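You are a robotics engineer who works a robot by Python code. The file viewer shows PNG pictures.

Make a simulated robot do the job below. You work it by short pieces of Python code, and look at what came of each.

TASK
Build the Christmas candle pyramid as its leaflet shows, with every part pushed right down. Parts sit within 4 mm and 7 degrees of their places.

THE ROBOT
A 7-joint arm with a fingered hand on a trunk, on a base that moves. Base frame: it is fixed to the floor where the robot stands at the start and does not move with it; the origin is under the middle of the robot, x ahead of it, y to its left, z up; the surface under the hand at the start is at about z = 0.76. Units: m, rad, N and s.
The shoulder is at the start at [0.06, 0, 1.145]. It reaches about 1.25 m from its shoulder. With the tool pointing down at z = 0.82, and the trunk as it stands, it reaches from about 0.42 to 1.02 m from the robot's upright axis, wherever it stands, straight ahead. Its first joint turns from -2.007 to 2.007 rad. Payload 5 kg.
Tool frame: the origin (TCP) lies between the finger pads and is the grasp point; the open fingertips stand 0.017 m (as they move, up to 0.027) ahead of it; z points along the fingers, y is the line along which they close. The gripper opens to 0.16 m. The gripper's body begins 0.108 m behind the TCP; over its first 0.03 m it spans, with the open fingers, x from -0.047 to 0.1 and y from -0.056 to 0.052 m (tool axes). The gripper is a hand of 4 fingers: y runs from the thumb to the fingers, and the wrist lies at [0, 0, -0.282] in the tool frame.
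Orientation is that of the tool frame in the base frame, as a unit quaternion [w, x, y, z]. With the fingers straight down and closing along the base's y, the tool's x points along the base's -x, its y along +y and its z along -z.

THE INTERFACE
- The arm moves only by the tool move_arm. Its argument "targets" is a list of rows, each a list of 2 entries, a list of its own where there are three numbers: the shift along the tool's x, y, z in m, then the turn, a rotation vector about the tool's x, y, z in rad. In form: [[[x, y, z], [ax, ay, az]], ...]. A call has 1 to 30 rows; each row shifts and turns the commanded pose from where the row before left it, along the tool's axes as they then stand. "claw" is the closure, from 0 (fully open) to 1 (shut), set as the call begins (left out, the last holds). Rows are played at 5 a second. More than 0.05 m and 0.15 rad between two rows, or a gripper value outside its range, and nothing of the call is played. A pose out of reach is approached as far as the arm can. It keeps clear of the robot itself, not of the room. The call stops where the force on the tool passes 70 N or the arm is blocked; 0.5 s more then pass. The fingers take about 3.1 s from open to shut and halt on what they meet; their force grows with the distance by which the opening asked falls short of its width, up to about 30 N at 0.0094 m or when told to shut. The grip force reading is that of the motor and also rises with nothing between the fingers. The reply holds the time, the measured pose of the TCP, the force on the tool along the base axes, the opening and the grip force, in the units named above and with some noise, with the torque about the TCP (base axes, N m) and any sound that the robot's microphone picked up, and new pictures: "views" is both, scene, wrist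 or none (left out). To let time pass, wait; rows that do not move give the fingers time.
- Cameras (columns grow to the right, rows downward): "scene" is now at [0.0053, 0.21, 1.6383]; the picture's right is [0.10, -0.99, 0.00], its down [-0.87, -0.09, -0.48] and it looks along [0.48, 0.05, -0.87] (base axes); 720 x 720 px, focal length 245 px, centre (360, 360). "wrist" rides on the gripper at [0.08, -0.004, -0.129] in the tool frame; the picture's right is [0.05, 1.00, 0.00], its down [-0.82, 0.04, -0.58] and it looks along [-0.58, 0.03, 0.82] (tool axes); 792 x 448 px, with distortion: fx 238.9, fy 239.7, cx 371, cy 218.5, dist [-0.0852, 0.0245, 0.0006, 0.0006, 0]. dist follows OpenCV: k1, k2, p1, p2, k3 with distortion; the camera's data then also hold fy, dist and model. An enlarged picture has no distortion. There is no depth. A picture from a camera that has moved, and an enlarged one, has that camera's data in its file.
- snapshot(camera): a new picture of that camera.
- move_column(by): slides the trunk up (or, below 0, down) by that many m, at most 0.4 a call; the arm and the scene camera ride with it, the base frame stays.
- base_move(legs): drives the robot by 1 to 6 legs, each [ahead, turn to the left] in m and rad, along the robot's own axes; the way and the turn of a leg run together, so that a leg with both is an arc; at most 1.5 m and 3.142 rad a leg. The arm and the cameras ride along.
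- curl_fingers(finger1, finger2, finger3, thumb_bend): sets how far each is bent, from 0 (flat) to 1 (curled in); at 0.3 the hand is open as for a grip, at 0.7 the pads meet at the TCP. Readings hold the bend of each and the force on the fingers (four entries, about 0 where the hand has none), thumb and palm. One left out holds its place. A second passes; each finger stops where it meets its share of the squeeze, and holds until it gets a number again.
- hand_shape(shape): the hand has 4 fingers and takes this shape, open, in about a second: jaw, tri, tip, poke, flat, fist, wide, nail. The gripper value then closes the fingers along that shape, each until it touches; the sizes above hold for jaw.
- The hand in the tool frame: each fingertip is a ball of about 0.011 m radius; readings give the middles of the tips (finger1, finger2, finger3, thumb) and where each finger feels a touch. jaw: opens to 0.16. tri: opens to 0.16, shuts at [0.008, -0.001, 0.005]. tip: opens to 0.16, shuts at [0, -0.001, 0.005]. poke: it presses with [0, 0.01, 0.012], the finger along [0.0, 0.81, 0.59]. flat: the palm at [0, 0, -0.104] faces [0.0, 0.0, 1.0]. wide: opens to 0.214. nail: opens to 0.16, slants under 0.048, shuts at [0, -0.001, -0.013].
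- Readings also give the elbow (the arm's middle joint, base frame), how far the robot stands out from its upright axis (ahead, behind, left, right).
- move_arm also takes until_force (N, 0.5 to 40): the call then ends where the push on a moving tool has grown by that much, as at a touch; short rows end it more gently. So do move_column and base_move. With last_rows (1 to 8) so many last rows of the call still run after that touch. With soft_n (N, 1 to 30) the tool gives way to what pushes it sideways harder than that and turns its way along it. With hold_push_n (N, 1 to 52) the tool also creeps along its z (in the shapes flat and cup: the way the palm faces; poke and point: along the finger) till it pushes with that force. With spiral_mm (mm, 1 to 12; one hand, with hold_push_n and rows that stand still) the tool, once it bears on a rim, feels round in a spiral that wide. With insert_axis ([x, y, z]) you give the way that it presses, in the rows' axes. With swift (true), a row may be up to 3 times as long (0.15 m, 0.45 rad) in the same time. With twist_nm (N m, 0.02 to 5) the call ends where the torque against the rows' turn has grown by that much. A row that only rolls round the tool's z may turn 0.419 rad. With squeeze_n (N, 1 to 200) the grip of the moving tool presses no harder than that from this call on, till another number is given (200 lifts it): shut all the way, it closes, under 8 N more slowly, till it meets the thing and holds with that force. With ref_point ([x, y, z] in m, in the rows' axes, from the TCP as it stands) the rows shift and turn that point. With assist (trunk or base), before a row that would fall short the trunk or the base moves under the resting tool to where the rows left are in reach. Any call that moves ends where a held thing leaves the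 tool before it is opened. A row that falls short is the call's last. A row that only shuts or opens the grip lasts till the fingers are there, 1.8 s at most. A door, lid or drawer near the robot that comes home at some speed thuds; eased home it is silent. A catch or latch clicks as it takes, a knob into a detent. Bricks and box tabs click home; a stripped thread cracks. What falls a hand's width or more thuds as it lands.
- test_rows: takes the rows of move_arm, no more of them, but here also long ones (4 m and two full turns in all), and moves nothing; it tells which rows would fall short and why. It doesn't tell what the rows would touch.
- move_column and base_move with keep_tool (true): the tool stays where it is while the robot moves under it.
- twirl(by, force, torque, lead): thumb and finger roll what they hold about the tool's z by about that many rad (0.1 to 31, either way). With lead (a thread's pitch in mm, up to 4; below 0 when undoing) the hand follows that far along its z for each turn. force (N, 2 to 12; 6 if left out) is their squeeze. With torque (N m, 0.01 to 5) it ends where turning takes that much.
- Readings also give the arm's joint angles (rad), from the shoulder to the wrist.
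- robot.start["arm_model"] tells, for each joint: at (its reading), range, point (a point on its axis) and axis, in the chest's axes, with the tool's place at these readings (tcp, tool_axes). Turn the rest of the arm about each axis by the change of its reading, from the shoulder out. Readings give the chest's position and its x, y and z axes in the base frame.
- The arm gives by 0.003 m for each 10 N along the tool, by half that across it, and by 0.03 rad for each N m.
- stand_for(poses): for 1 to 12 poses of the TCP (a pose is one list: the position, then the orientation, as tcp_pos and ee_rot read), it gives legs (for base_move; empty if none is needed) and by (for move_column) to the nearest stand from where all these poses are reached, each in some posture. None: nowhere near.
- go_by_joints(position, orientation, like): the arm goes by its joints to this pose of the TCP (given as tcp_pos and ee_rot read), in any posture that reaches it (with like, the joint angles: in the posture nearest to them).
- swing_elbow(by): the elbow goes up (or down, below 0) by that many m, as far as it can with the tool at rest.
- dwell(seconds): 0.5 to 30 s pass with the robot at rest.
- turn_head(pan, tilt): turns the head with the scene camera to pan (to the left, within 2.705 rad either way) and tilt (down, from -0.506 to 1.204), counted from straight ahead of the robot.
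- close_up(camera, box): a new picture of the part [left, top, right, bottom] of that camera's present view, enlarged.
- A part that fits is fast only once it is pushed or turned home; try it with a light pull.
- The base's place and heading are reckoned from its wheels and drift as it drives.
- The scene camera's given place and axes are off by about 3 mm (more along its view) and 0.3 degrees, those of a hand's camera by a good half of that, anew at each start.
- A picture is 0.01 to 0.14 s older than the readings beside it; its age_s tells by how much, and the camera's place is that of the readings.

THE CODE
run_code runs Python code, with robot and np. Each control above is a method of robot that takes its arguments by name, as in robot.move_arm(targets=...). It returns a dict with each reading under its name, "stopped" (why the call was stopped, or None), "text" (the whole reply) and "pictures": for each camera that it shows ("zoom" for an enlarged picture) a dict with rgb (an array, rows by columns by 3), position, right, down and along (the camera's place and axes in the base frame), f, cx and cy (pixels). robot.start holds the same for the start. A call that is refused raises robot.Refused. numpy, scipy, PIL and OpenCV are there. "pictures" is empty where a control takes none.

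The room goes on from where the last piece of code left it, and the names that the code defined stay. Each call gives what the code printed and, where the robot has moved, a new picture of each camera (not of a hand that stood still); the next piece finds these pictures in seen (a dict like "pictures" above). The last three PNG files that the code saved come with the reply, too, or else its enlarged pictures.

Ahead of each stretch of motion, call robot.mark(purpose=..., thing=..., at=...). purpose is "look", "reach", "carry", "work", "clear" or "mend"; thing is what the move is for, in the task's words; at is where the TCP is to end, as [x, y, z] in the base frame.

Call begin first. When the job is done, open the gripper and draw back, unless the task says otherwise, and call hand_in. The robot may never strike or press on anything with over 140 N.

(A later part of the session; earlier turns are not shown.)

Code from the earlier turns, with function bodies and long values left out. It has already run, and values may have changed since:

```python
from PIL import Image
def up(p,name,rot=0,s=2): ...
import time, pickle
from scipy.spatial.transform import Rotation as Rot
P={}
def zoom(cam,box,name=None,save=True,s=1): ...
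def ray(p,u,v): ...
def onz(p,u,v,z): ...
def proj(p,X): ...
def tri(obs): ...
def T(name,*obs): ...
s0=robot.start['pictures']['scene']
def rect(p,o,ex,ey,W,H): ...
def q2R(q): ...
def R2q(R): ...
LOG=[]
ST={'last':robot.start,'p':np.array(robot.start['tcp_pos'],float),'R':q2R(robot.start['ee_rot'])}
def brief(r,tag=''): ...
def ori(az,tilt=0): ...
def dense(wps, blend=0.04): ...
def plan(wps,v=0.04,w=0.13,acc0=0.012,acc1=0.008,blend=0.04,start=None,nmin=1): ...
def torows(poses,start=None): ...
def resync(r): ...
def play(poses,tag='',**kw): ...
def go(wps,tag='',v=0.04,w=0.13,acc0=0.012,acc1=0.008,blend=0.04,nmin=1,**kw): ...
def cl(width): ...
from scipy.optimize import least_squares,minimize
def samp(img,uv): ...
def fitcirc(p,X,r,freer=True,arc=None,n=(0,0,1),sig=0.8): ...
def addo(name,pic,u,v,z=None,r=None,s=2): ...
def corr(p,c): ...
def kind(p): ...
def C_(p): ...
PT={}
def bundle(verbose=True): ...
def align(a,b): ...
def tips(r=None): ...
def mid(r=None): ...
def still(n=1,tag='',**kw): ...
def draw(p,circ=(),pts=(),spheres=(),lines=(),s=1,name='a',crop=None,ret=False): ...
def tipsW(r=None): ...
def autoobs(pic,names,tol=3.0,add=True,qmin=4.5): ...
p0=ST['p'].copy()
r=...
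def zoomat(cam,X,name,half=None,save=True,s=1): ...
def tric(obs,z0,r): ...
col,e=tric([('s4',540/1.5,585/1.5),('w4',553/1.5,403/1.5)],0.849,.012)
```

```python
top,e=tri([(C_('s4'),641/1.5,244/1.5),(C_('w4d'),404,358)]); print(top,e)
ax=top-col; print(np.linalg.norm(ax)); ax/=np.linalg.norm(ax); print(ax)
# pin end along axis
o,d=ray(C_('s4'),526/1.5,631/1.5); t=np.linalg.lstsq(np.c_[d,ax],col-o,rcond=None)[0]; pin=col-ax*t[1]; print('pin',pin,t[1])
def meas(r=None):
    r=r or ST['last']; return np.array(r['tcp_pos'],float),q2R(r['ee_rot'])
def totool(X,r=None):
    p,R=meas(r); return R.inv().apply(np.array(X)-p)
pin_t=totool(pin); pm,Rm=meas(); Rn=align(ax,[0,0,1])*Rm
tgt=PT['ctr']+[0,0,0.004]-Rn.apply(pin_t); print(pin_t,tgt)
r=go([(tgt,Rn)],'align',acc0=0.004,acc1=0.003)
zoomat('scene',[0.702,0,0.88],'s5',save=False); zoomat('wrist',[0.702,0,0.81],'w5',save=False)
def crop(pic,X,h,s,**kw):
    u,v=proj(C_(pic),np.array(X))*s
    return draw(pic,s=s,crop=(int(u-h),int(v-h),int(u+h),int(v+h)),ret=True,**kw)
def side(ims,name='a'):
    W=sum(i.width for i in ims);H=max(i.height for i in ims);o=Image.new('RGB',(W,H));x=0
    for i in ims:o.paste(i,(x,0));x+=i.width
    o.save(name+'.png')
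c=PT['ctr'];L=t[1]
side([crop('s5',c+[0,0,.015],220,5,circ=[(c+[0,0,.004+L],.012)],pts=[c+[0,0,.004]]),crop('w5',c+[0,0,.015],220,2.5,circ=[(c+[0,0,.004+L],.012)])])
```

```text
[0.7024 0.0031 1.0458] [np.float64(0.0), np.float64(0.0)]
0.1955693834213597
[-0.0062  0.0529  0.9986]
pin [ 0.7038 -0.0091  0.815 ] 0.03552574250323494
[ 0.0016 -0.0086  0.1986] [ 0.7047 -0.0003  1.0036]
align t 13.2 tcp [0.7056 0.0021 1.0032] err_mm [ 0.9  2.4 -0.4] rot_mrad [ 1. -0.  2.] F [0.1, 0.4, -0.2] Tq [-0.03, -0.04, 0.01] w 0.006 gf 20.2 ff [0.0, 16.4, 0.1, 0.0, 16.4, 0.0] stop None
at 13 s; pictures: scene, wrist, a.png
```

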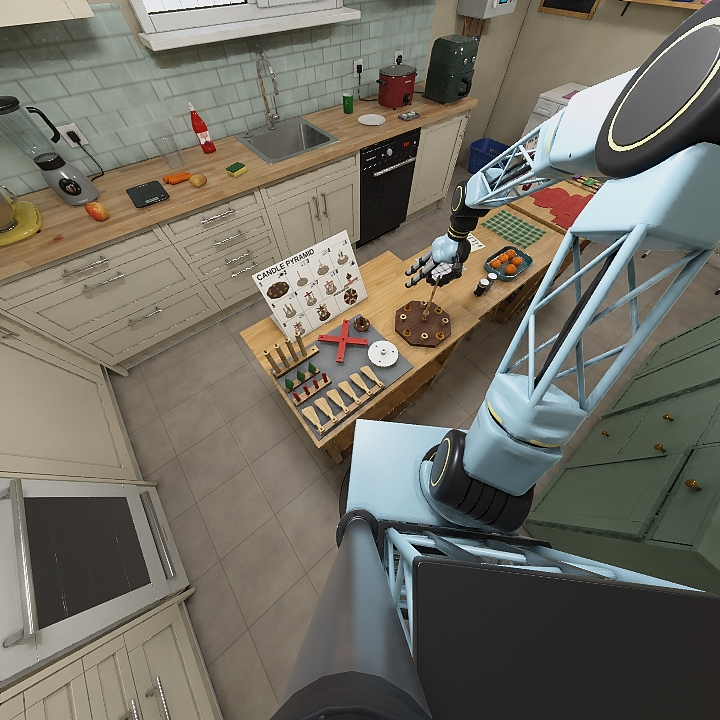

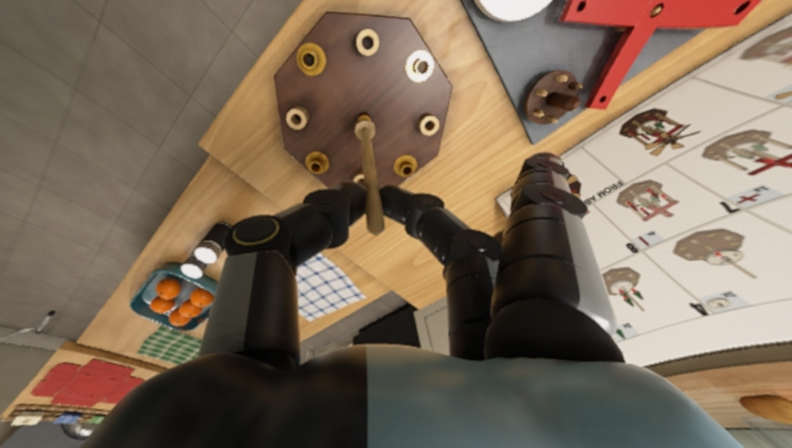

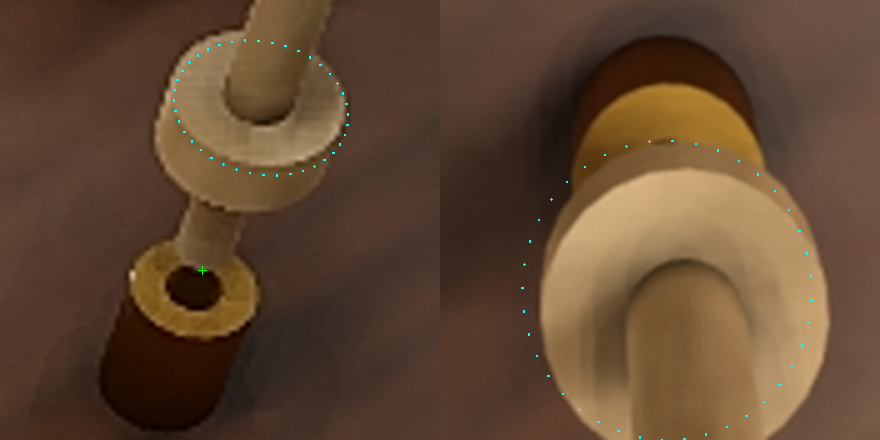

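```python
def circ2(pics,X0,r,iters=2,verbose=True,arcs=None):
    o=[]
    for i,pic in enumerate(pics):
        q=C_(pic); C=np.array(X0,float)
        for _ in range(iters): C,rr,ql=fitcirc(q,C,r,freer=False,sig=2.0 if _==0 else 0.8,arc=arcs[i] if arcs else None)
        o.append((q,*proj(q,C)))
        if verbose: print(pic,C,round(ql,1))
    return tri(o)
X,e=circ2(['s5','w5'],c+[0.002,0.0015,0.004+L],.012); print(X,e,X-c)
p=robot.snapshot(camera='wrist')['pictures']['wrist']; print(p['position'],P['w5']['position'],meas()[0]+meas()[1].apply([0.08,-0.004,-0.129]))
```

```text
s5 [0.7036 0.0016 0.8404] 6.6
w5 [0.7039 0.0027 0.8404] 7.0
[0.7036 0.0022 0.8408] [np.float64(0.6), np.float64(0.6)] [0.0017 0.001  0.0399]
[ 0.6285 -0.0089  1.1312] [ 0.6285 -0.0089  1.1312] [ 0.6264 -0.0089  1.1323]
at 13 s; pictures: none, as the robot has not moved
```

```python
p0=ST['p']+[-0.0018,-0.0008,0]
poses=[(p0+[0,0,-0.001],ST['R'])]+[(p0+[0,0,-z],ST['R']) for z in np.arange(0.003,0.0351,0.004)]
r=play(poses,'insert',until_force=6); print(r['text'].split('touch:')[1].split('\n')[0])
zoomat('scene',[0.702,0,0.88],'s6',save=False); zoomat('wrist',[0.702,0,0.81],'w6',save=False)
side([crop('s6',c+[0,0,.005],220,5,circ=[(c+[0,0,.010],.012)]),crop('w6',c+[0,0,.005],220,2.5,circ=[(c+[0,0,.010],.012)])])
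```

```text
insert t 14.7 tcp [ 0.703  -0.0022  0.9974] err_mm [ 0.1 -1.1 28.8] rot_mrad [ 1. -0.  2.] F [-0.8, 0.1, 0.7] Tq [-0.03, -0.01, -0.05] w 0.0045 gf 20.4 ff [0.0, 0.0, 0.0, 0.1, 0.0, 0.0] stop stopped in row 5: the force on the tool changed by as much as was asked; the commanded pose now lies on the row's line, as far along as the tool got
STOPPED stopped in row 5: the force on the tool changed by as much as was asked; the commanded pose now lies on the row's line, as far along as the tool got
Traceback (most recent call last):
  File "code19", line 3, in <module>
    r=play(poses,'insert',until_force=6); print(r['text'].split('touch:')[1].split('\n')[0])
                                                ~~~~~~~~~~~~~~~~~~~~~~~~~^^^
IndexError: list index out of range
at 15 s; pictures: scene, wrist
```

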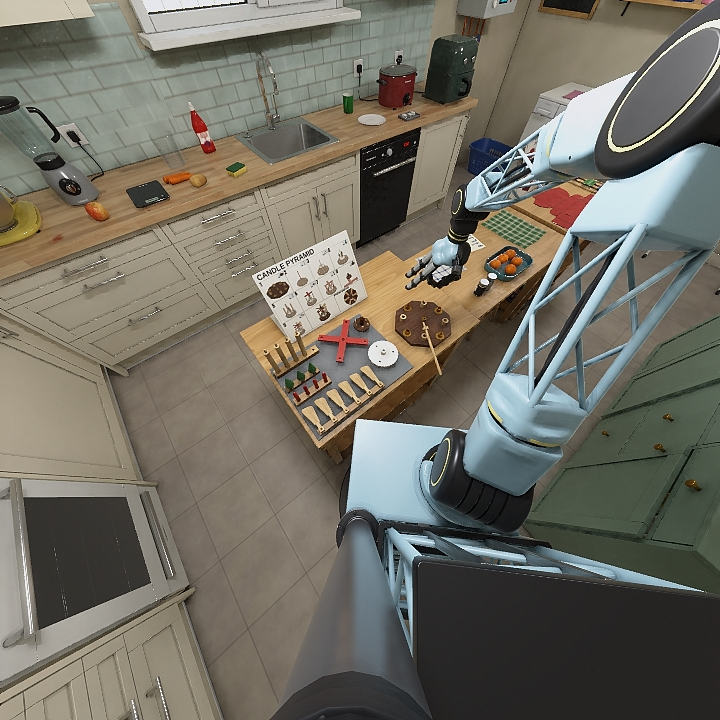

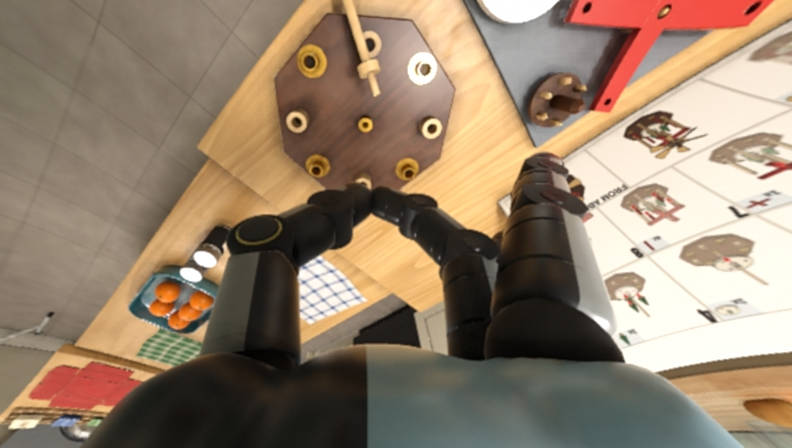

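```python
print(r['text'])
time.sleep(2)
p=robot.snapshot(camera='scene')['pictures']['scene']; Image.fromarray(p['rgb']).save('b.png')
zoom('scene',[340,280,520,460],'a',s=1.5)
```

```text
time: 14.7
tcp_pos: [0.703, -0.0022, 0.9974]
ee_rot: [-0.003, -0.002, 1.0, 0.026]
force: [-0.8, 0.1, 0.7]
wrist_torque: [-0.03, -0.01, -0.05]
width: 0.0045
grasp_force: 20.4
shape: tip
bend: [0.18, 0.72, 0.18, 0.69]
finger forces: [0.0, 0.0, 0.0, 0.1, 0.0, 0.0]
fingertips: [[0.0299, 0.1032, 0.0022], [0.0003, 0.0065, 0.004], [-0.0301, 0.103, 0.002], [0.0002, -0.01, 0.0025]]
joint angles: [0.307, 0.529, 0.368, 1.819, -0.178, 0.838, -1.438]
elbow: [0.3356, -0.0729, 1.5551]
joints allow a turn about the tool's z of: [5.411, -2.269]
trunk travel left (down, up): [-0.5, 0.49]
robot x, y, heading: [0.0049, 0.0022, 0.001]
stands out: [0.764, 0.31, 0.35, 0.35]
chest position: [0.0004, 0.0009, 1.1456]
chest axes: [[1.0, 0.0, -0.0001], [0.0, 1.0, -0.0001], [0.0001, 0.0001, 1.0]]
head pan, tilt: [0.101, 1.065]
stopped in row 5: the force on the tool changed by as much as was asked; the commanded pose now lies on the row's line, as far along as the tool got
at 16 s; pictures: b.png, a.png
```

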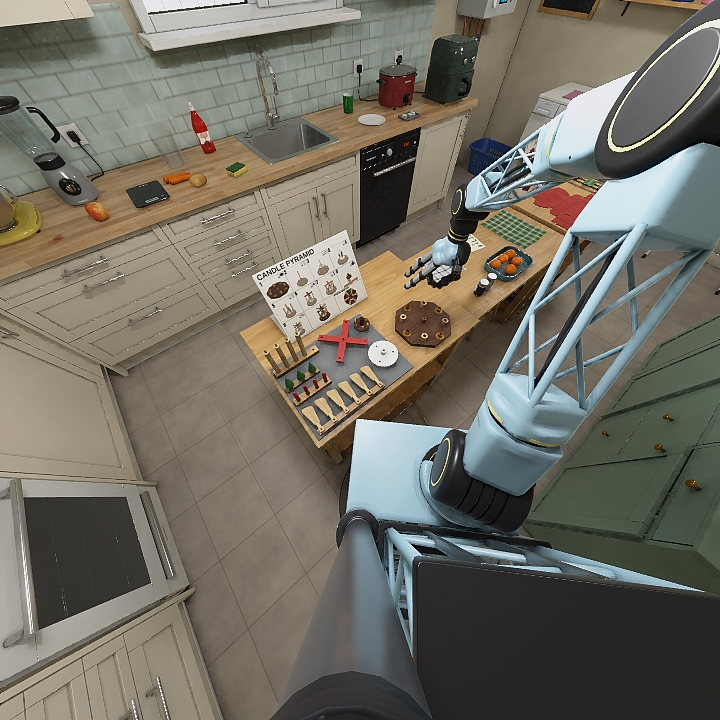

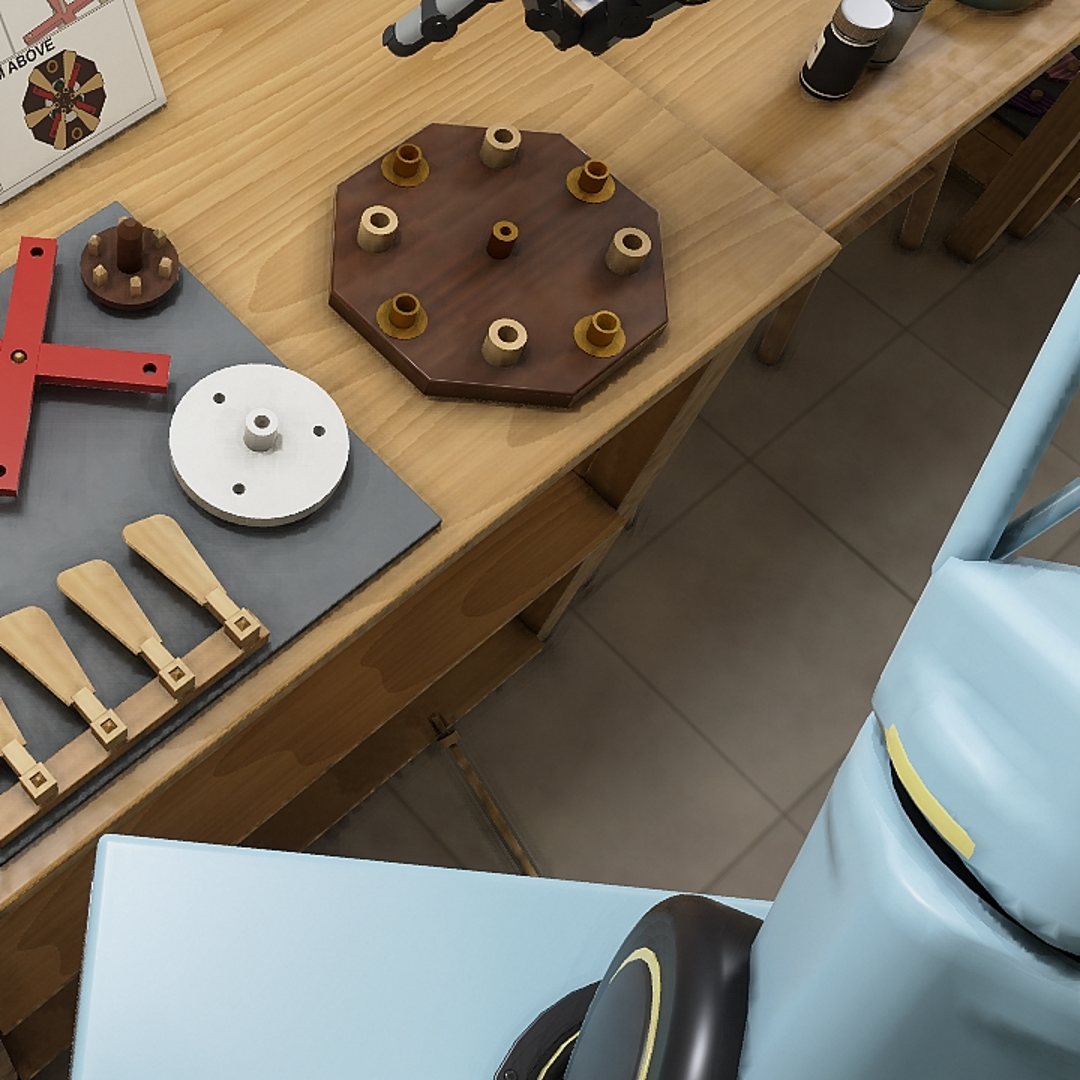

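```python
zoom('scene',[365,345,485,465],'s7',s=1.5)
q=C_('s7'); s0c=C_(s0)
print('floor pts',[onz(C_(p),u,v,0.0) for u,v in [(340+445/6,280+733/6),(340+530/6,280+868/6)]])
for nm,(u,v),z in [('table corner R',(340+840/6,280+243/6),0.76),('table front',(340+0/6,280+910/6),0.76),('shoulder plate FL',(357,419),1.0)]:
    print(nm,onz(s0c,u,v,z))
print('table FL',onz(C_('s_blade'),410/2,1365/2,0.76))
for u,v in [(193,590),(160,484),(105,365),(127,375),(517,524),(720,590),(660,340),(256,720)]: print((u,v),onz(s0c,u,v,0.0),onz(s0c,u,v,0.9))
```

```text
floor pts [array([ 0.6156, -0.1103,  0.    ]), array([ 0.4678, -0.2037,  0.    ])]
table corner R [ 0.7502 -0.2581  0.76  ]
table front [0.1982 0.2985 0.76  ]
shoulder plate FL [0.1835 0.2344 1.    ]
table FL [0.1342 0.361  0.76  ]
(193, 590) [-0.4889  0.9989  0.    ] [-0.2149  0.5649  0.9   ]
(160, 484) [-0.0523  1.3991  0.    ] [-0.0184  0.745   0.9   ]
(105, 365) [0.6697 2.2083 0.    ] [0.3066 1.1093 0.9   ]
(127, 375) [ 0.6078  1.9968 -0.    ] [0.2788 1.0141 0.9   ]
(517, 524) [-0.0385 -0.6782  0.    ] [-0.0121 -0.1901  0.9   ]
(720, 590) [-0.2182 -1.6383  0.    ] [-0.0931 -0.6223  0.9   ]
(660, 340) [ 1.342 -2.074  0.   ] [ 0.6093 -0.8184  0.9   ]
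(256, 720) [-0.8574  0.558   0.    ] [-0.3808  0.3664  0.9   ]
at 16 s; pictures: s7.png
```

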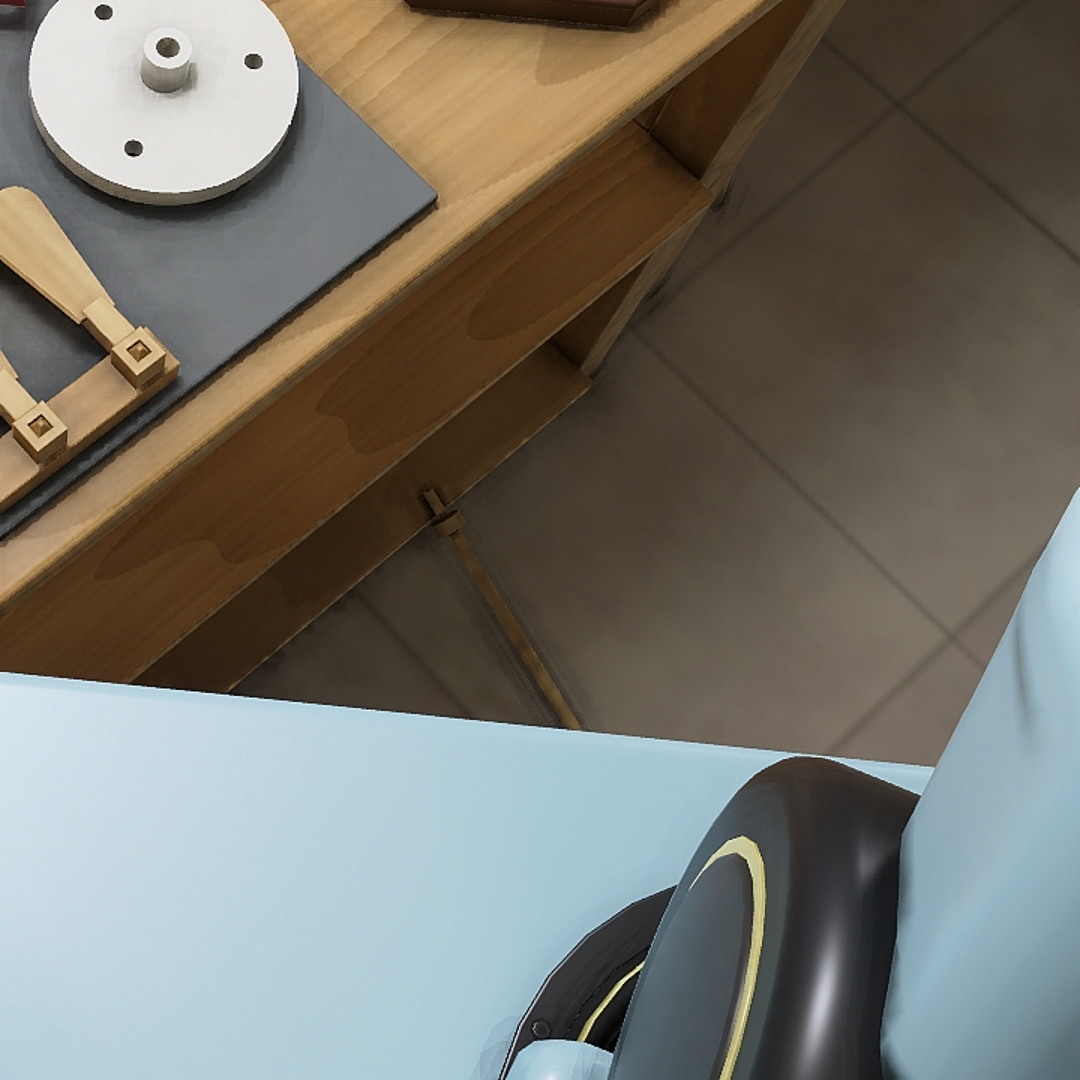

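```python
AM=robot.start['arm_model']
def fk(q,chest=None):
    chest=np.array(ST['last']['chest position']) if chest is None else np.array(chest)
    T=np.eye(4);pts=[]
    for i in range(7):
        a=np.array(AM['axis'][i]);a=a/np.linalg.norm(a);p=np.array(AM['point'][i]);pts.append(T[:3,:3]@p+T[:3,3]+chest)
        Rm=Rot.from_rotvec(a*(q[i]-AM['at'][i])).as_matrix();M=np.eye(4);M[:3,:3]=Rm;M[:3,3]=p-Rm@p;T=T@M
    return T[:3,:3]@np.array(AM['tcp'])+T[:3,3]+chest,Rot.from_matrix(T[:3,:3]@np.array(AM['tool_axes']).T),np.array(pts)
def ik(p,R,q0=None,chest=None,q3=None):
    q0=np.array(ST['last']['joint angles'] if q0 is None else q0,float); q3=q0[2] if q3 is None else q3
    def f(q):
        a,B,_=fk(q,chest); return np.r_[(a-p)*10,(B*R.inv()).as_rotvec()*3,(q[2]-q3)*0.05]
    s=least_squares(f,q0); return s.x,np.linalg.norm(s.fun[:6])
print(fk(ST['last']['joint angles'])[0],ST['last']['tcp_pos'])
nT=np.array([0.710,0.704,0])
for dz,z in [(0,1.0),(0,0.55),(-0.3,0.25),(-0.3,0.02)]:
    ch=[0,0.001,1.1457+dz]; tp=np.array([0.48,-0.195,z]) if z>0.1 else np.array([0.52,-0.17,z])
    q,e=ik(tp,ori(212,10),chest=ch); pts=fk(q,ch)[2]
    print(dz,z,q,round(e,4),'elbow',pts[3],'gap',round(0.351-pts[3]@nT,3),'wrist gap',round(0.351-pts[5]@nT,3))
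zoom('scene',[330,390,570,560],'s8',save=False)
draw('s8',circ=[([0.0603,0.0007,z],r) for z,r in [(1.0,0.075),(0.95,0.075)]],s=1)
```

```text
[ 0.7027 -0.0005  0.998 ] [0.703, -0.0022, 0.9974]
0 1.0 [ 0.8691  0.2019  0.368   2.3336  0.1569  0.5402 -2.7718] 0.0 elbow [ 0.1619 -0.096   1.6268] gap 0.304 wrist gap 0.195
0 0.55 [ 0.914   1.2639  0.368   2.1289  0.6    -0.3218 -3.5129] 0.0 elbow [ 0.3703 -0.3763  1.258 ] gap 0.353 wrist gap 0.195
-0.3 0.25 [ 0.914   1.2639  0.368   2.1289  0.6    -0.3218 -3.5129] 0.0 elbow [ 0.3703 -0.3763  0.958 ] gap 0.353 wrist gap 0.195
-0.3 0.02 [ 0.8441  1.7337  0.368   1.6437  0.63   -0.3255 -3.6454] 0.0 elbow [ 0.3945 -0.3521  0.7249] gap 0.319 wrist gap 0.149
at 16 s; pictures: a.png
```

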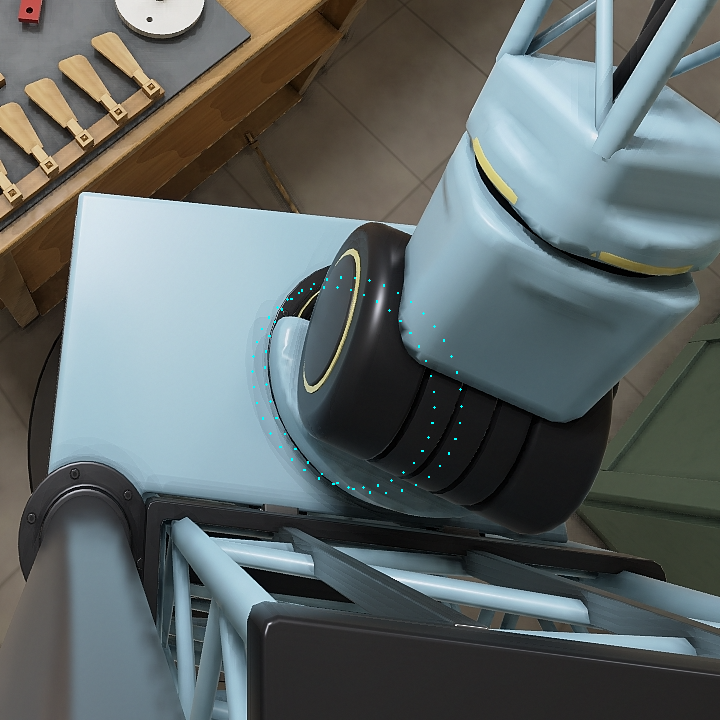

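```python
for az,tilt in [(212,10),(212,0),(180,0)]:
  for zend in [0.52,0.32]:
    wps=[([0.48,-0.195,1.0],ori(az,tilt),0.1),([0.48,-0.195,zend+0.15],ori(az,tilt),0.05),([0.52,-0.17,zend],ori(az,tilt))]
    poses=[(np.array(w[0]),w[1]) for w in wps]
    print(az,tilt,zend,robot.test_rows(targets=torows(poses))['text'][:500].split('fingertips')[0])
print(robot.stand_for(poses=[[0.52,-0.17,0.02]+R2q(ori(212,10)),[0.48,-0.195,0.2]+R2q(ori(212,10))])['text'])
```

```text
212 10 0.52 every row is in reach

212 10 0.32 every row is in reach

212 0 0.52 every row is in reach

212 0 0.32 every row is in reach

180 0 0.52 every row is in reach

180 0 0.32 every row is in reach

legs: []
by: -0.3
at 16 s; pictures: scene, wrist
```

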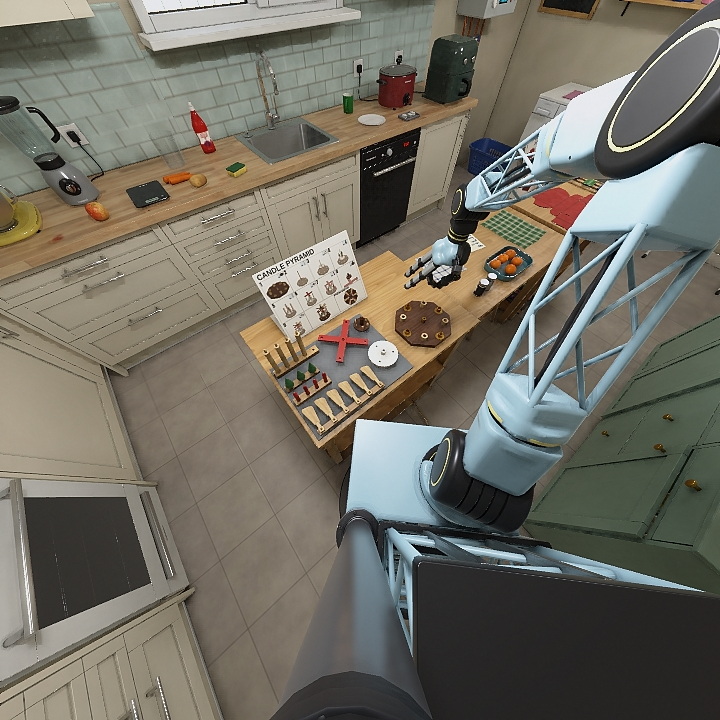

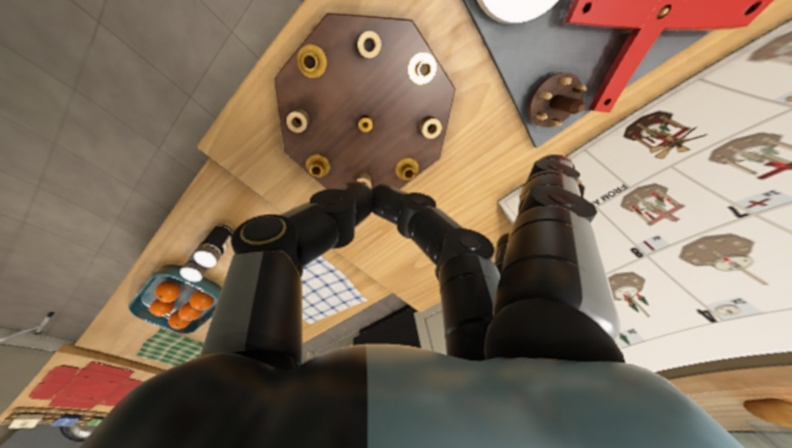

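```python
ST['p']=np.array([p0[0],p0[1],0.9974]); ST['R']=Rn
def play(poses,tag='',**kw):
    for i in range(0,len(poses),30):
        ch=poses[i:i+30]; st=(ST['p'].copy(),ST['R']); r=robot.move_arm(targets=torows(ch),**kw)
        ST['p'],ST['R']=np.array(ch[-1][0]),ch[-1][1]
        if r['stopped']:
            m=np.array(r['tcp_pos']);best=None;al=[st]+list(ch)
            for (a,Ra),(b,Rb) in zip(al[:-1],al[1:]):
                d=np.array(b)-a;t=np.clip((m-a)@d/max(d@d,1e-12),0,1);x=a+t*d;e=np.linalg.norm(x-m)
                if best is None or e<best[0]: best=(e,x,Ra*Rot.from_rotvec((Ra.inv()*Rb).as_rotvec()*t))
            ST['p'],ST['R']=best[1],best[2]
            brief(r,tag); return r
        brief(r,tag)
    return r
def touch(r=None):
    r=r or ST['last']; t=r['text']
    return t.split('touch:')[1].split('\n')[0] if 'touch:' in t else None
robot.mark(purpose='mend',thing='shaft',at=[0.52,-0.17,0.02])
r=go([([0.48,-0.195,1.0],ori(205,6),0.1),([0.48,-0.195,0.56],ori(212,10))],'down',v=0.045,claw=cl(0.06))
print(r['joint angles'],r['elbow'],r['chest position'],0.351-np.array(r['elbow'])@nT)
```

```text
down t 20.7 tcp [ 0.4813 -0.1937  0.5594] err_mm [ 1.3  1.3 -0.6] rot_mrad [-1.  4. -3.] F [0.1, -0.2, 0.6] Tq [0.01, 0.03, 0.01] w 0.0597 gf 0.0 ff [0.1, 0.0, 0.0, 0.1, 0.1, 0.0] stop None
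[0.593, 1.176, 0.066, 2.142, -0.37, -0.264, -2.335] [0.4582, -0.2654, 1.2963] [0.0005, 0.0009, 1.1459] 0.21251959999999998
at 21 s; pictures: scene, wrist
```

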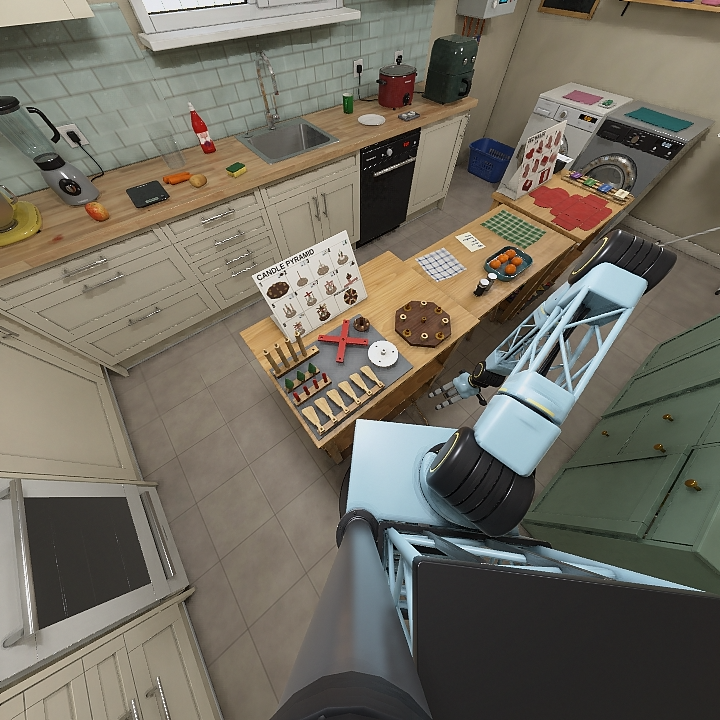

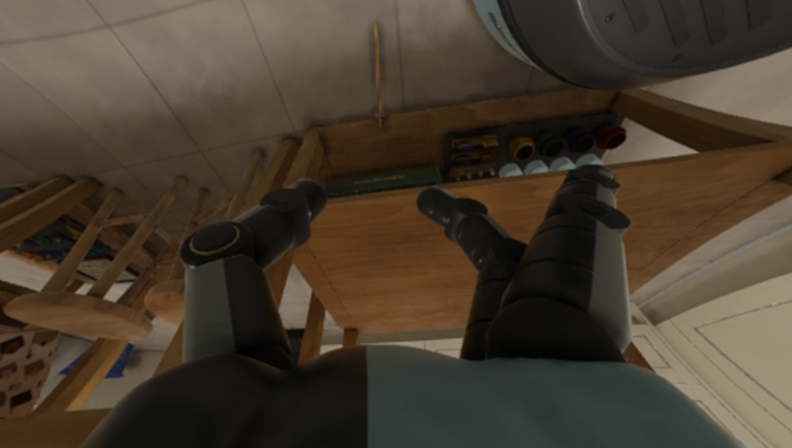

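```python
zoom('wrist',[270,10,490,140],'f1',s=1.5)
r=robot.move_column(by=-0.3); ST['p']=ST['p']+[0,0,-0.3]; brief(r,'column'); print(r['chest position'],r['elbow'])
p=robot.snapshot(camera='wrist')['pictures']['wrist']
zoom('wrist',[190,0,570,215],'f2',s=1.5)
```

```text
column t 22.0 tcp [ 0.4812 -0.1947  0.5028] err_mm [  1.2   0.3 242.8] rot_mrad [0. 4. 7.] F [0.4, 0.7, 0.5] Tq [-0.01, 0.01, 0.01] w 0.0597 gf 0.1 ff [0.1, 0.1, 0.0, 0.0, 0.1, 0.0] stop None
[-0.0003, 0.0007, 1.091] [0.4548, -0.2678, 1.2455]
at 22 s; pictures: scene, wrist, f1.png, f2.png
```

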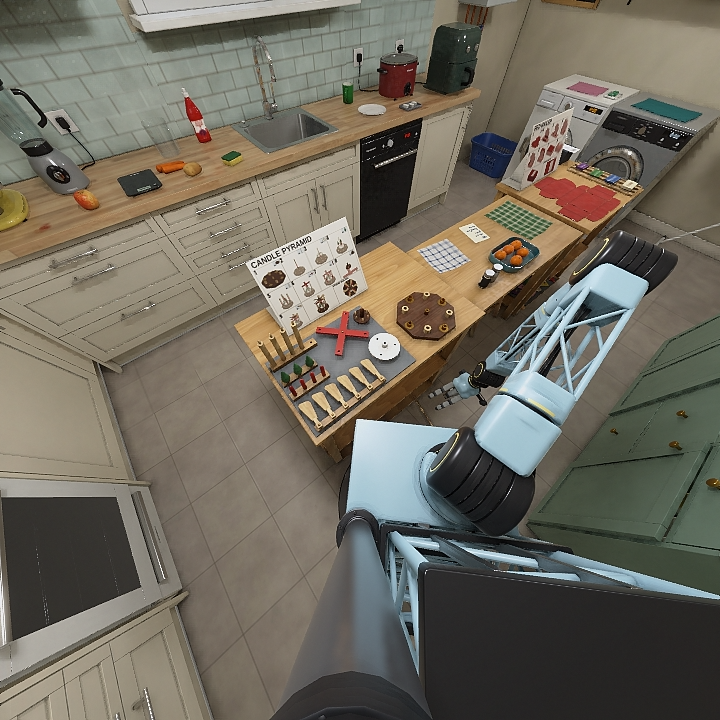

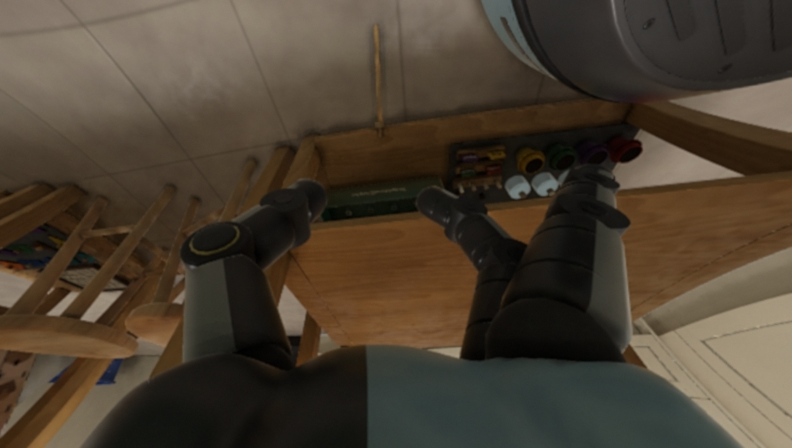

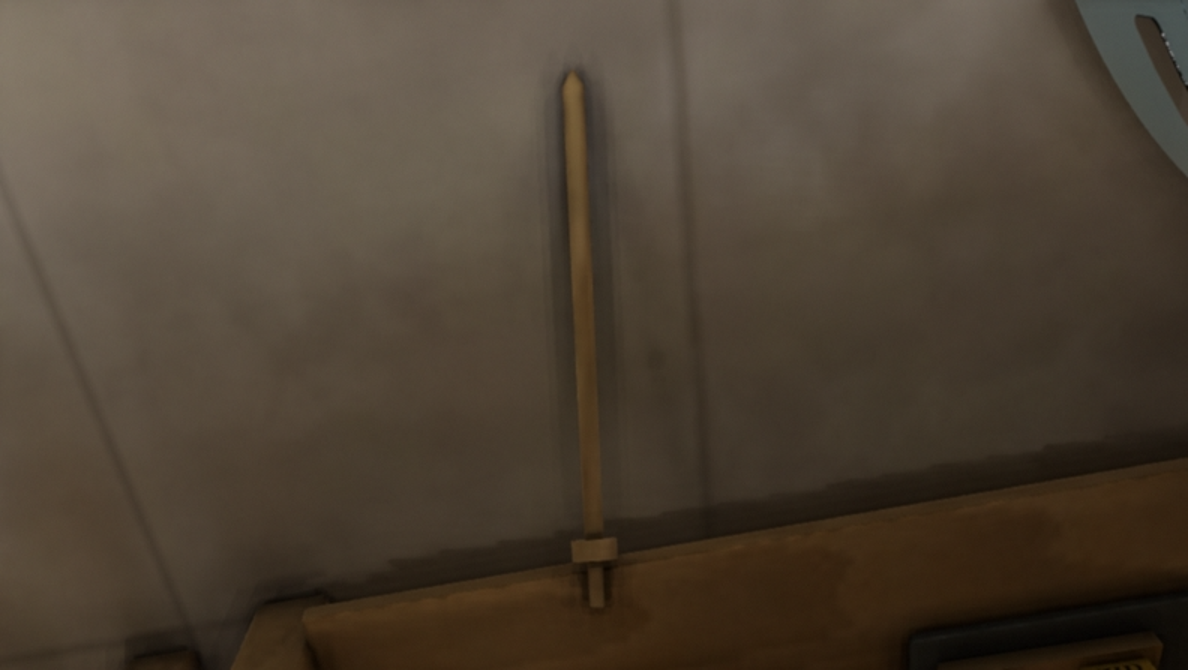

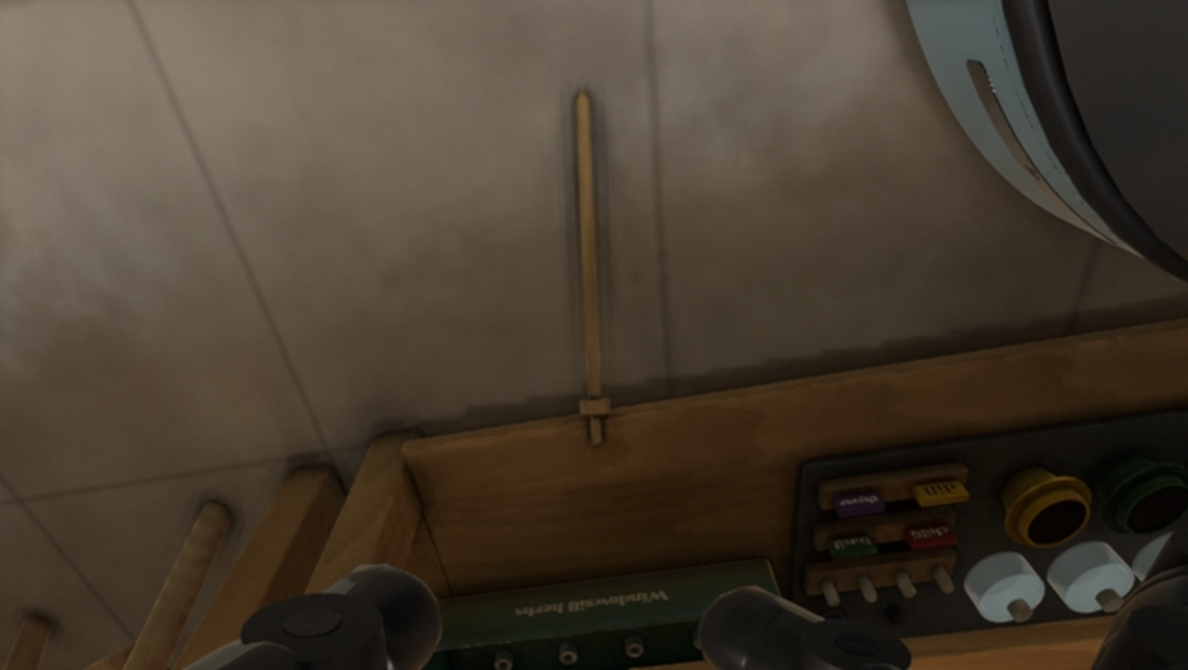

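```python
print(r['text'])
zoom('scene',[280,390,420,530],'a',s=1.2)
```

```text
time: 22.0
tcp_pos: [0.4812, -0.1947, 0.5028]
ee_rot: [0.082, -0.278, 0.957, 0.025]
force: [0.4, 0.7, 0.5]
wrist_torque: [-0.01, 0.01, 0.01]
width: 0.0597
grasp_force: 0.1
shape: tip
bend: [0.02, 0.55, 0.02, 0.55]
finger forces: [0.1, 0.1, 0.0, 0.0, 0.1, 0.0]
fingertips: [[0.029, 0.1228, -0.0128], [0.0, 0.0397, 0.006], [-0.0297, 0.1242, -0.0148], [0.0, -0.0416, 0.0044]]
joint angles: [0.599, 1.178, 0.072, 2.14, -0.36, -0.262, -2.358]
elbow: [0.4548, -0.2678, 1.2455]
out of reach, approached as far as the arm can: row 1 (row 1: the arm would meet the robot's body; short by 0.244 m and 0.0 rad)
trunk travel left (down, up): [-0.444, 0.546]
robot x, y, heading: [0.0049, 0.0022, 0.001]
stands out: [0.548, 0.31, 0.35, 0.351]
chest position: [-0.0003, 0.0007, 1.091]
chest axes: [[1.0, 0.0, -0.0002], [0.0, 1.0, 0.0001], [0.0002, -0.0001, 1.0]]
head pan, tilt: [0.101, 1.065]
at 22 s; pictures: a.png
```

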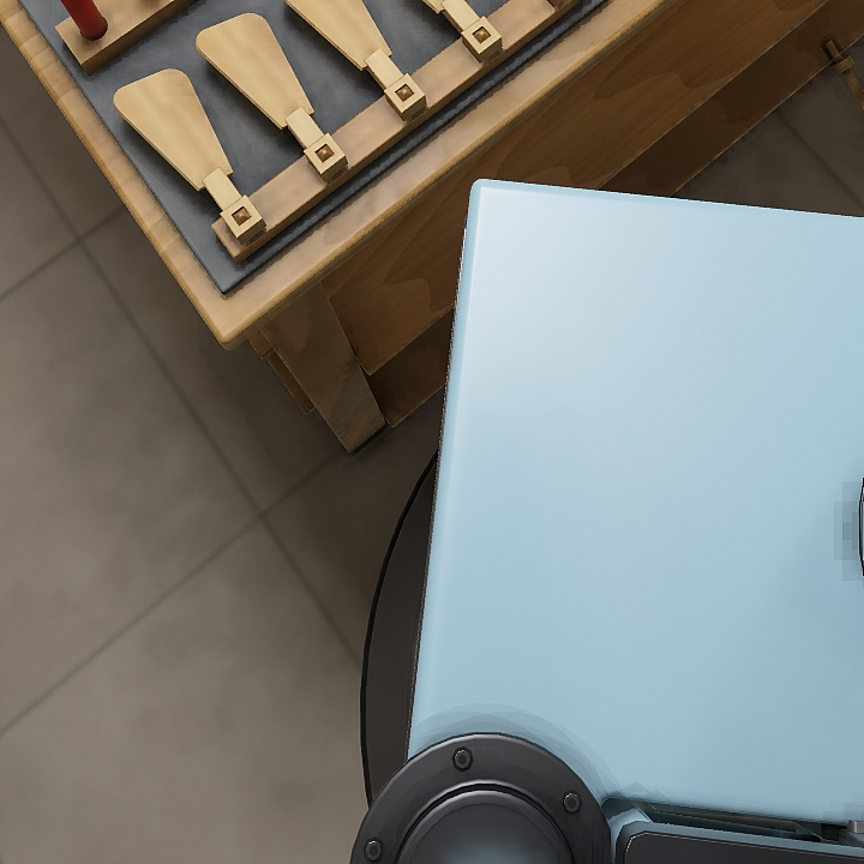

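```python
ST['p']=np.array([0.48,-0.195,0.56-0.0547-0.001])
f1,f2,s7=C_('f1'),C_('f2'),C_('s7')
pinE,e=tri([(f1,597/1.5,605/1.5),(f2,598/1.5,443/1.5),(s7,429/1.5,491/1.5)]);print('pin',pinE,e)
colE,e=tri([(f1,594/1.5,550/1.5),(f2,595/1.5,407/1.5),(s7,447/1.5,522/1.5)]);print('collar',colE,e)
tipE=onz(f1,572/1.5,70/1.5,0.004);print(tipE,onz(f2,583/1.5,90/1.5,0.004),np.linalg.norm(tipE-pinE))
d=tipE-pinE;print(np.rad2deg(np.arctan2(d[1],d[0])),np.rad2deg(np.arcsin(-d[2]/np.linalg.norm(d))))
print('base edge',[onz(f2,u/1.5,v/1.5,z) for u,v,z in [(910,0,0.1),(960,130,0.1),(1080,235,0.1),(1030,0,0.3),(1080,170,0.3),(1188,275,0.3)]])
for xy in [(0.48,-0.195),(0.52,-0.17),(0.52,-0.22),(0.56,-0.22)]:
    poses=[(np.array([*xy,0.49]),ST['R']),(np.array([*xy,0.26]),ST['R'])]
    print(xy,robot.test_rows(targets=torows(poses))['text'][:600].split('fingertips')[0])
```

```text
pin [ 0.6019 -0.0847  0.081 ] [np.float64(1.3), np.float64(0.6), np.float64(0.9)]
collar [ 0.5837 -0.1005  0.0679] [np.float64(1.9), np.float64(1.0), np.float64(1.2)]
[ 0.4348 -0.2187  0.004 ] [ 0.4361 -0.2208  0.004 ] 0.2275926962929681
-141.27160805370502 19.765304747624153
base edge [array([ 0.3004, -0.1053,  0.1   ]), array([ 0.317 , -0.0344,  0.1   ]), array([0.3038, 0.0759, 0.1   ]), array([ 0.3156, -0.1306,  0.3   ]), array([ 0.3294, -0.0722,  0.3   ]), array([ 0.3221, -0.0018,  0.3   ])]
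(0.48, -0.195) every row is in reach

(0.52, -0.17) every row is in reach

(0.52, -0.22) every row is in reach

(0.56, -0.22) every row is in reach
at 22 s; pictures: scene, wrist
```

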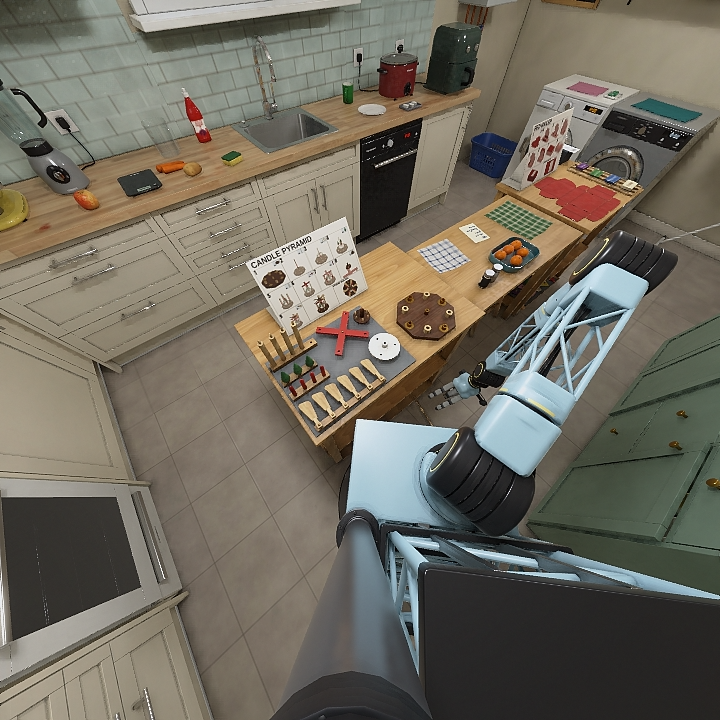

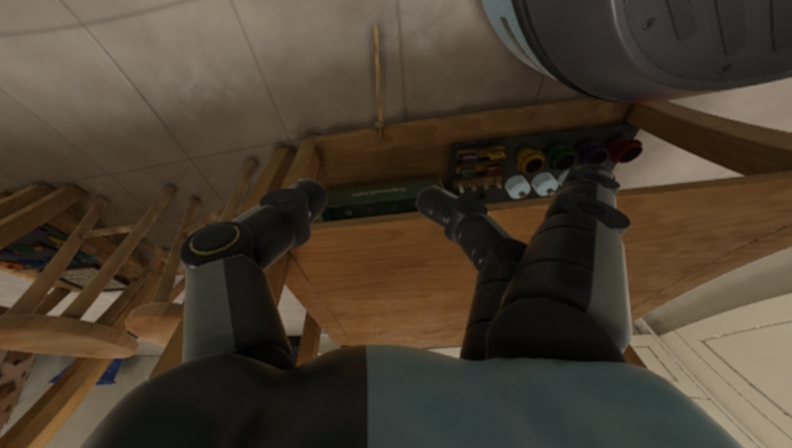

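```python
for tag,l in LOG: print(tag,np.round(1000*(np.array(l['tcp_pos'])-fk(l['joint angles'],l['chest position'])[0]),1),end=' | ')
print()
r=robot.hand_shape(shape='jaw'); brief(r,'jaw')
pinE=pinE+[0.001,0.001,0.003]
gm=(pinE+tipE)/2; Rg=ori(218.7,20.5)
hov=gm-Rg.apply([0,0,0.10])
poses=plan([(np.array([0.495,-0.18,0.35]),Rg,0.1),(hov,Rg)])
t=robot.test_rows(targets=torows(poses))['text']; print(t.split('fingertips')[0])
if 'every row' in t:
    r=play(poses,'hover',claw=cl(0.05))
else:
    r=robot.move_column(by=-0.2,keep_tool=True); brief(r,'col'); print(r['text'])
print(r['joint angles'],r['elbow'],r['chest position'],0.351-np.array(r['elbow'])@nT)
```

```text
[-0.5  0.6 -1.6] | hover shaft [-2.1 -0.3 -0.1] | down [ 1.1 -1.3 -1.6] | close [ 0.3  0.4 -1.7] | carry [ 0.4 -1.3 -0.5] | align [ 0.1  0.8 -1.6] | insert [ 0.3 -1.7 -0.6] | down [ 0.2 -0.3 -0.7] | column [ 0.2 -1.5 -1.7] | 
jaw t 22.9 tcp [ 0.4811 -0.1946  0.5026] err_mm [ 1.1  0.4 -1.7] rot_mrad [0. 4. 7.] F [0.2, -0.1, -0.1] Tq [-0.01, 0.0, -0.02] w 0.1599 gf 0.0 ff [0.1, 0.1, 0.0, 0.1, 0.0, 0.0] stop None
would fall short: row 12, 13, 14 (row 12: the arm would meet the robot's body; short by 0.018 m and 0.0 rad; the last pose is in reach with the trunk moved by -0.05 m; with assist the robot looks for a place from which the rows are in reach)

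col t 23.7 tcp [ 0.481  -0.1945  0.5028] err_mm [ 1.   0.5 -1.5] rot_mrad [0. 4. 7.] F [0.2, 0.1, -0.1] Tq [0.02, 0.02, -0.02] w 0.1601 gf 0.0 ff [0.1, 0.0, 0.1, 0.0, 0.0, 0.0] stop None
time: 23.7
tcp_pos: [0.481, -0.1945, 0.5028]
ee_rot: [0.082, -0.278, 0.957, 0.025]
force: [0.2, 0.1, -0.1]
wrist_torque: [0.02, 0.02, -0.02]
width: 0.1601
grasp_force: 0.0
shape: jaw
bend: [0.3, 0.3, 0.29, 0.29]
finger forces: [0.1, 0.0, 0.1, 0.0, 0.0, 0.0]
fingertips: [[0.0303, 0.0901, 0.006], [-0.001, 0.0906, 0.0063], [-0.0293, 0.0912, 0.0072], [0.0, -0.0933, 0.0036]]
joint angles: [0.6, 1.164, 0.073, 2.15, -0.361, -0.258, -2.354]
elbow: [0.4531, -0.2668, 1.2424]
out of reach, approached as far as the arm can: row 1
trunk travel left (down, up): [-0.44, 0.55]
robot x, y, heading: [0.0049, 0.0022, 0.001]
stands out: [0.551, 0.31, 0.35, 0.35]
chest position: [-0.0001, 0.0001, 1.0846]
chest axes: [[1.0, 0.0, 0.0], [0.0, 1.0, 0.0001], [0.0, -0.0001, 1.0]]
head pan, tilt: [0.101, 1.065]
[0.6, 1.164, 0.073, 2.15, -0.361, -0.258, -2.354] [0.4531, -0.2668, 1.2424] [-0.0001, 0.0001, 1.0846] 0.2171262
at 24 s; pictures: scene, wrist
```

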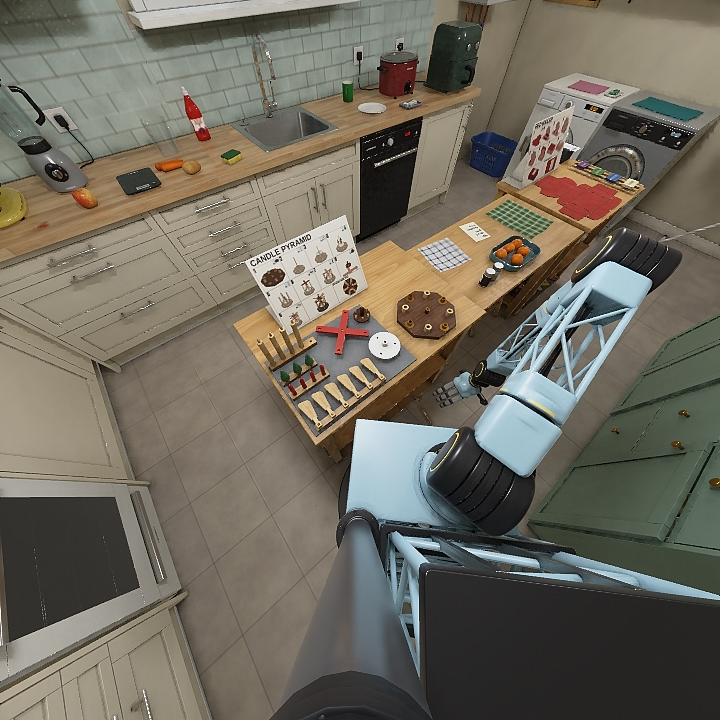

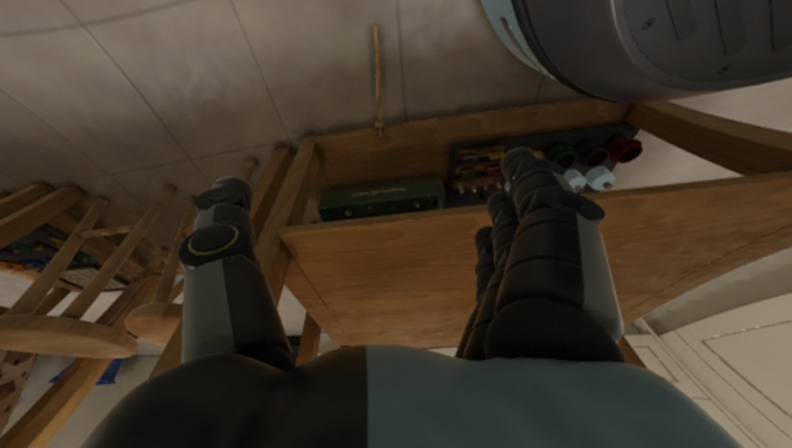

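```python
zoomat('scene',[0.62,0.08,0.8],'s9',save=False); autoobs('s9',['sN','sF','sL','sR','ctr','d1','d2','d3','dH'],add=False)
pa=P['s8']; pb=zoom('scene',[330,390,570,560],'s10',save=False)
print(pa['position'],pb['position'])
pw=robot.snapshot(camera='wrist')['pictures']['wrist']
print('plate corner ray',[onz(C_(pb),80,194,z) for z in (0.98,0.94,0.9,0.85)])
zoom('wrist',[470,0,792,300],'a',s=1.2)
```

```text
s9 ['sN 0.2 -0.4 14.0 12.6 ok', 'sF 0.2 -0.5 14.0 12.3 ok', 'sL -0.1 -0.6 14.1 12.4 ok', 'sR 0.4 -0.4 14.0 12.5 ok', 'ctr 0.1 -0.5 8.0 9.7 ok', 'd1 -0.1 -0.5 8.2 13.1 ok', 'd2 -0.1 -0.6 8.2 13.0 ok', 'd3 -0.1 -0.6 8.3 13.3 ok', 'dH -0.1 -0.6 10.3 12.8 ok']
[0.0053 0.2098 1.6383] [0.0052 0.2096 1.5777]
plate corner ray [array([0.1706, 0.2332, 0.98  ]), array([0.1814, 0.2348, 0.94  ]), array([0.1922, 0.2364, 0.9   ]), array([0.2057, 0.2385, 0.85  ])]
at 24 s; pictures: a.png
```

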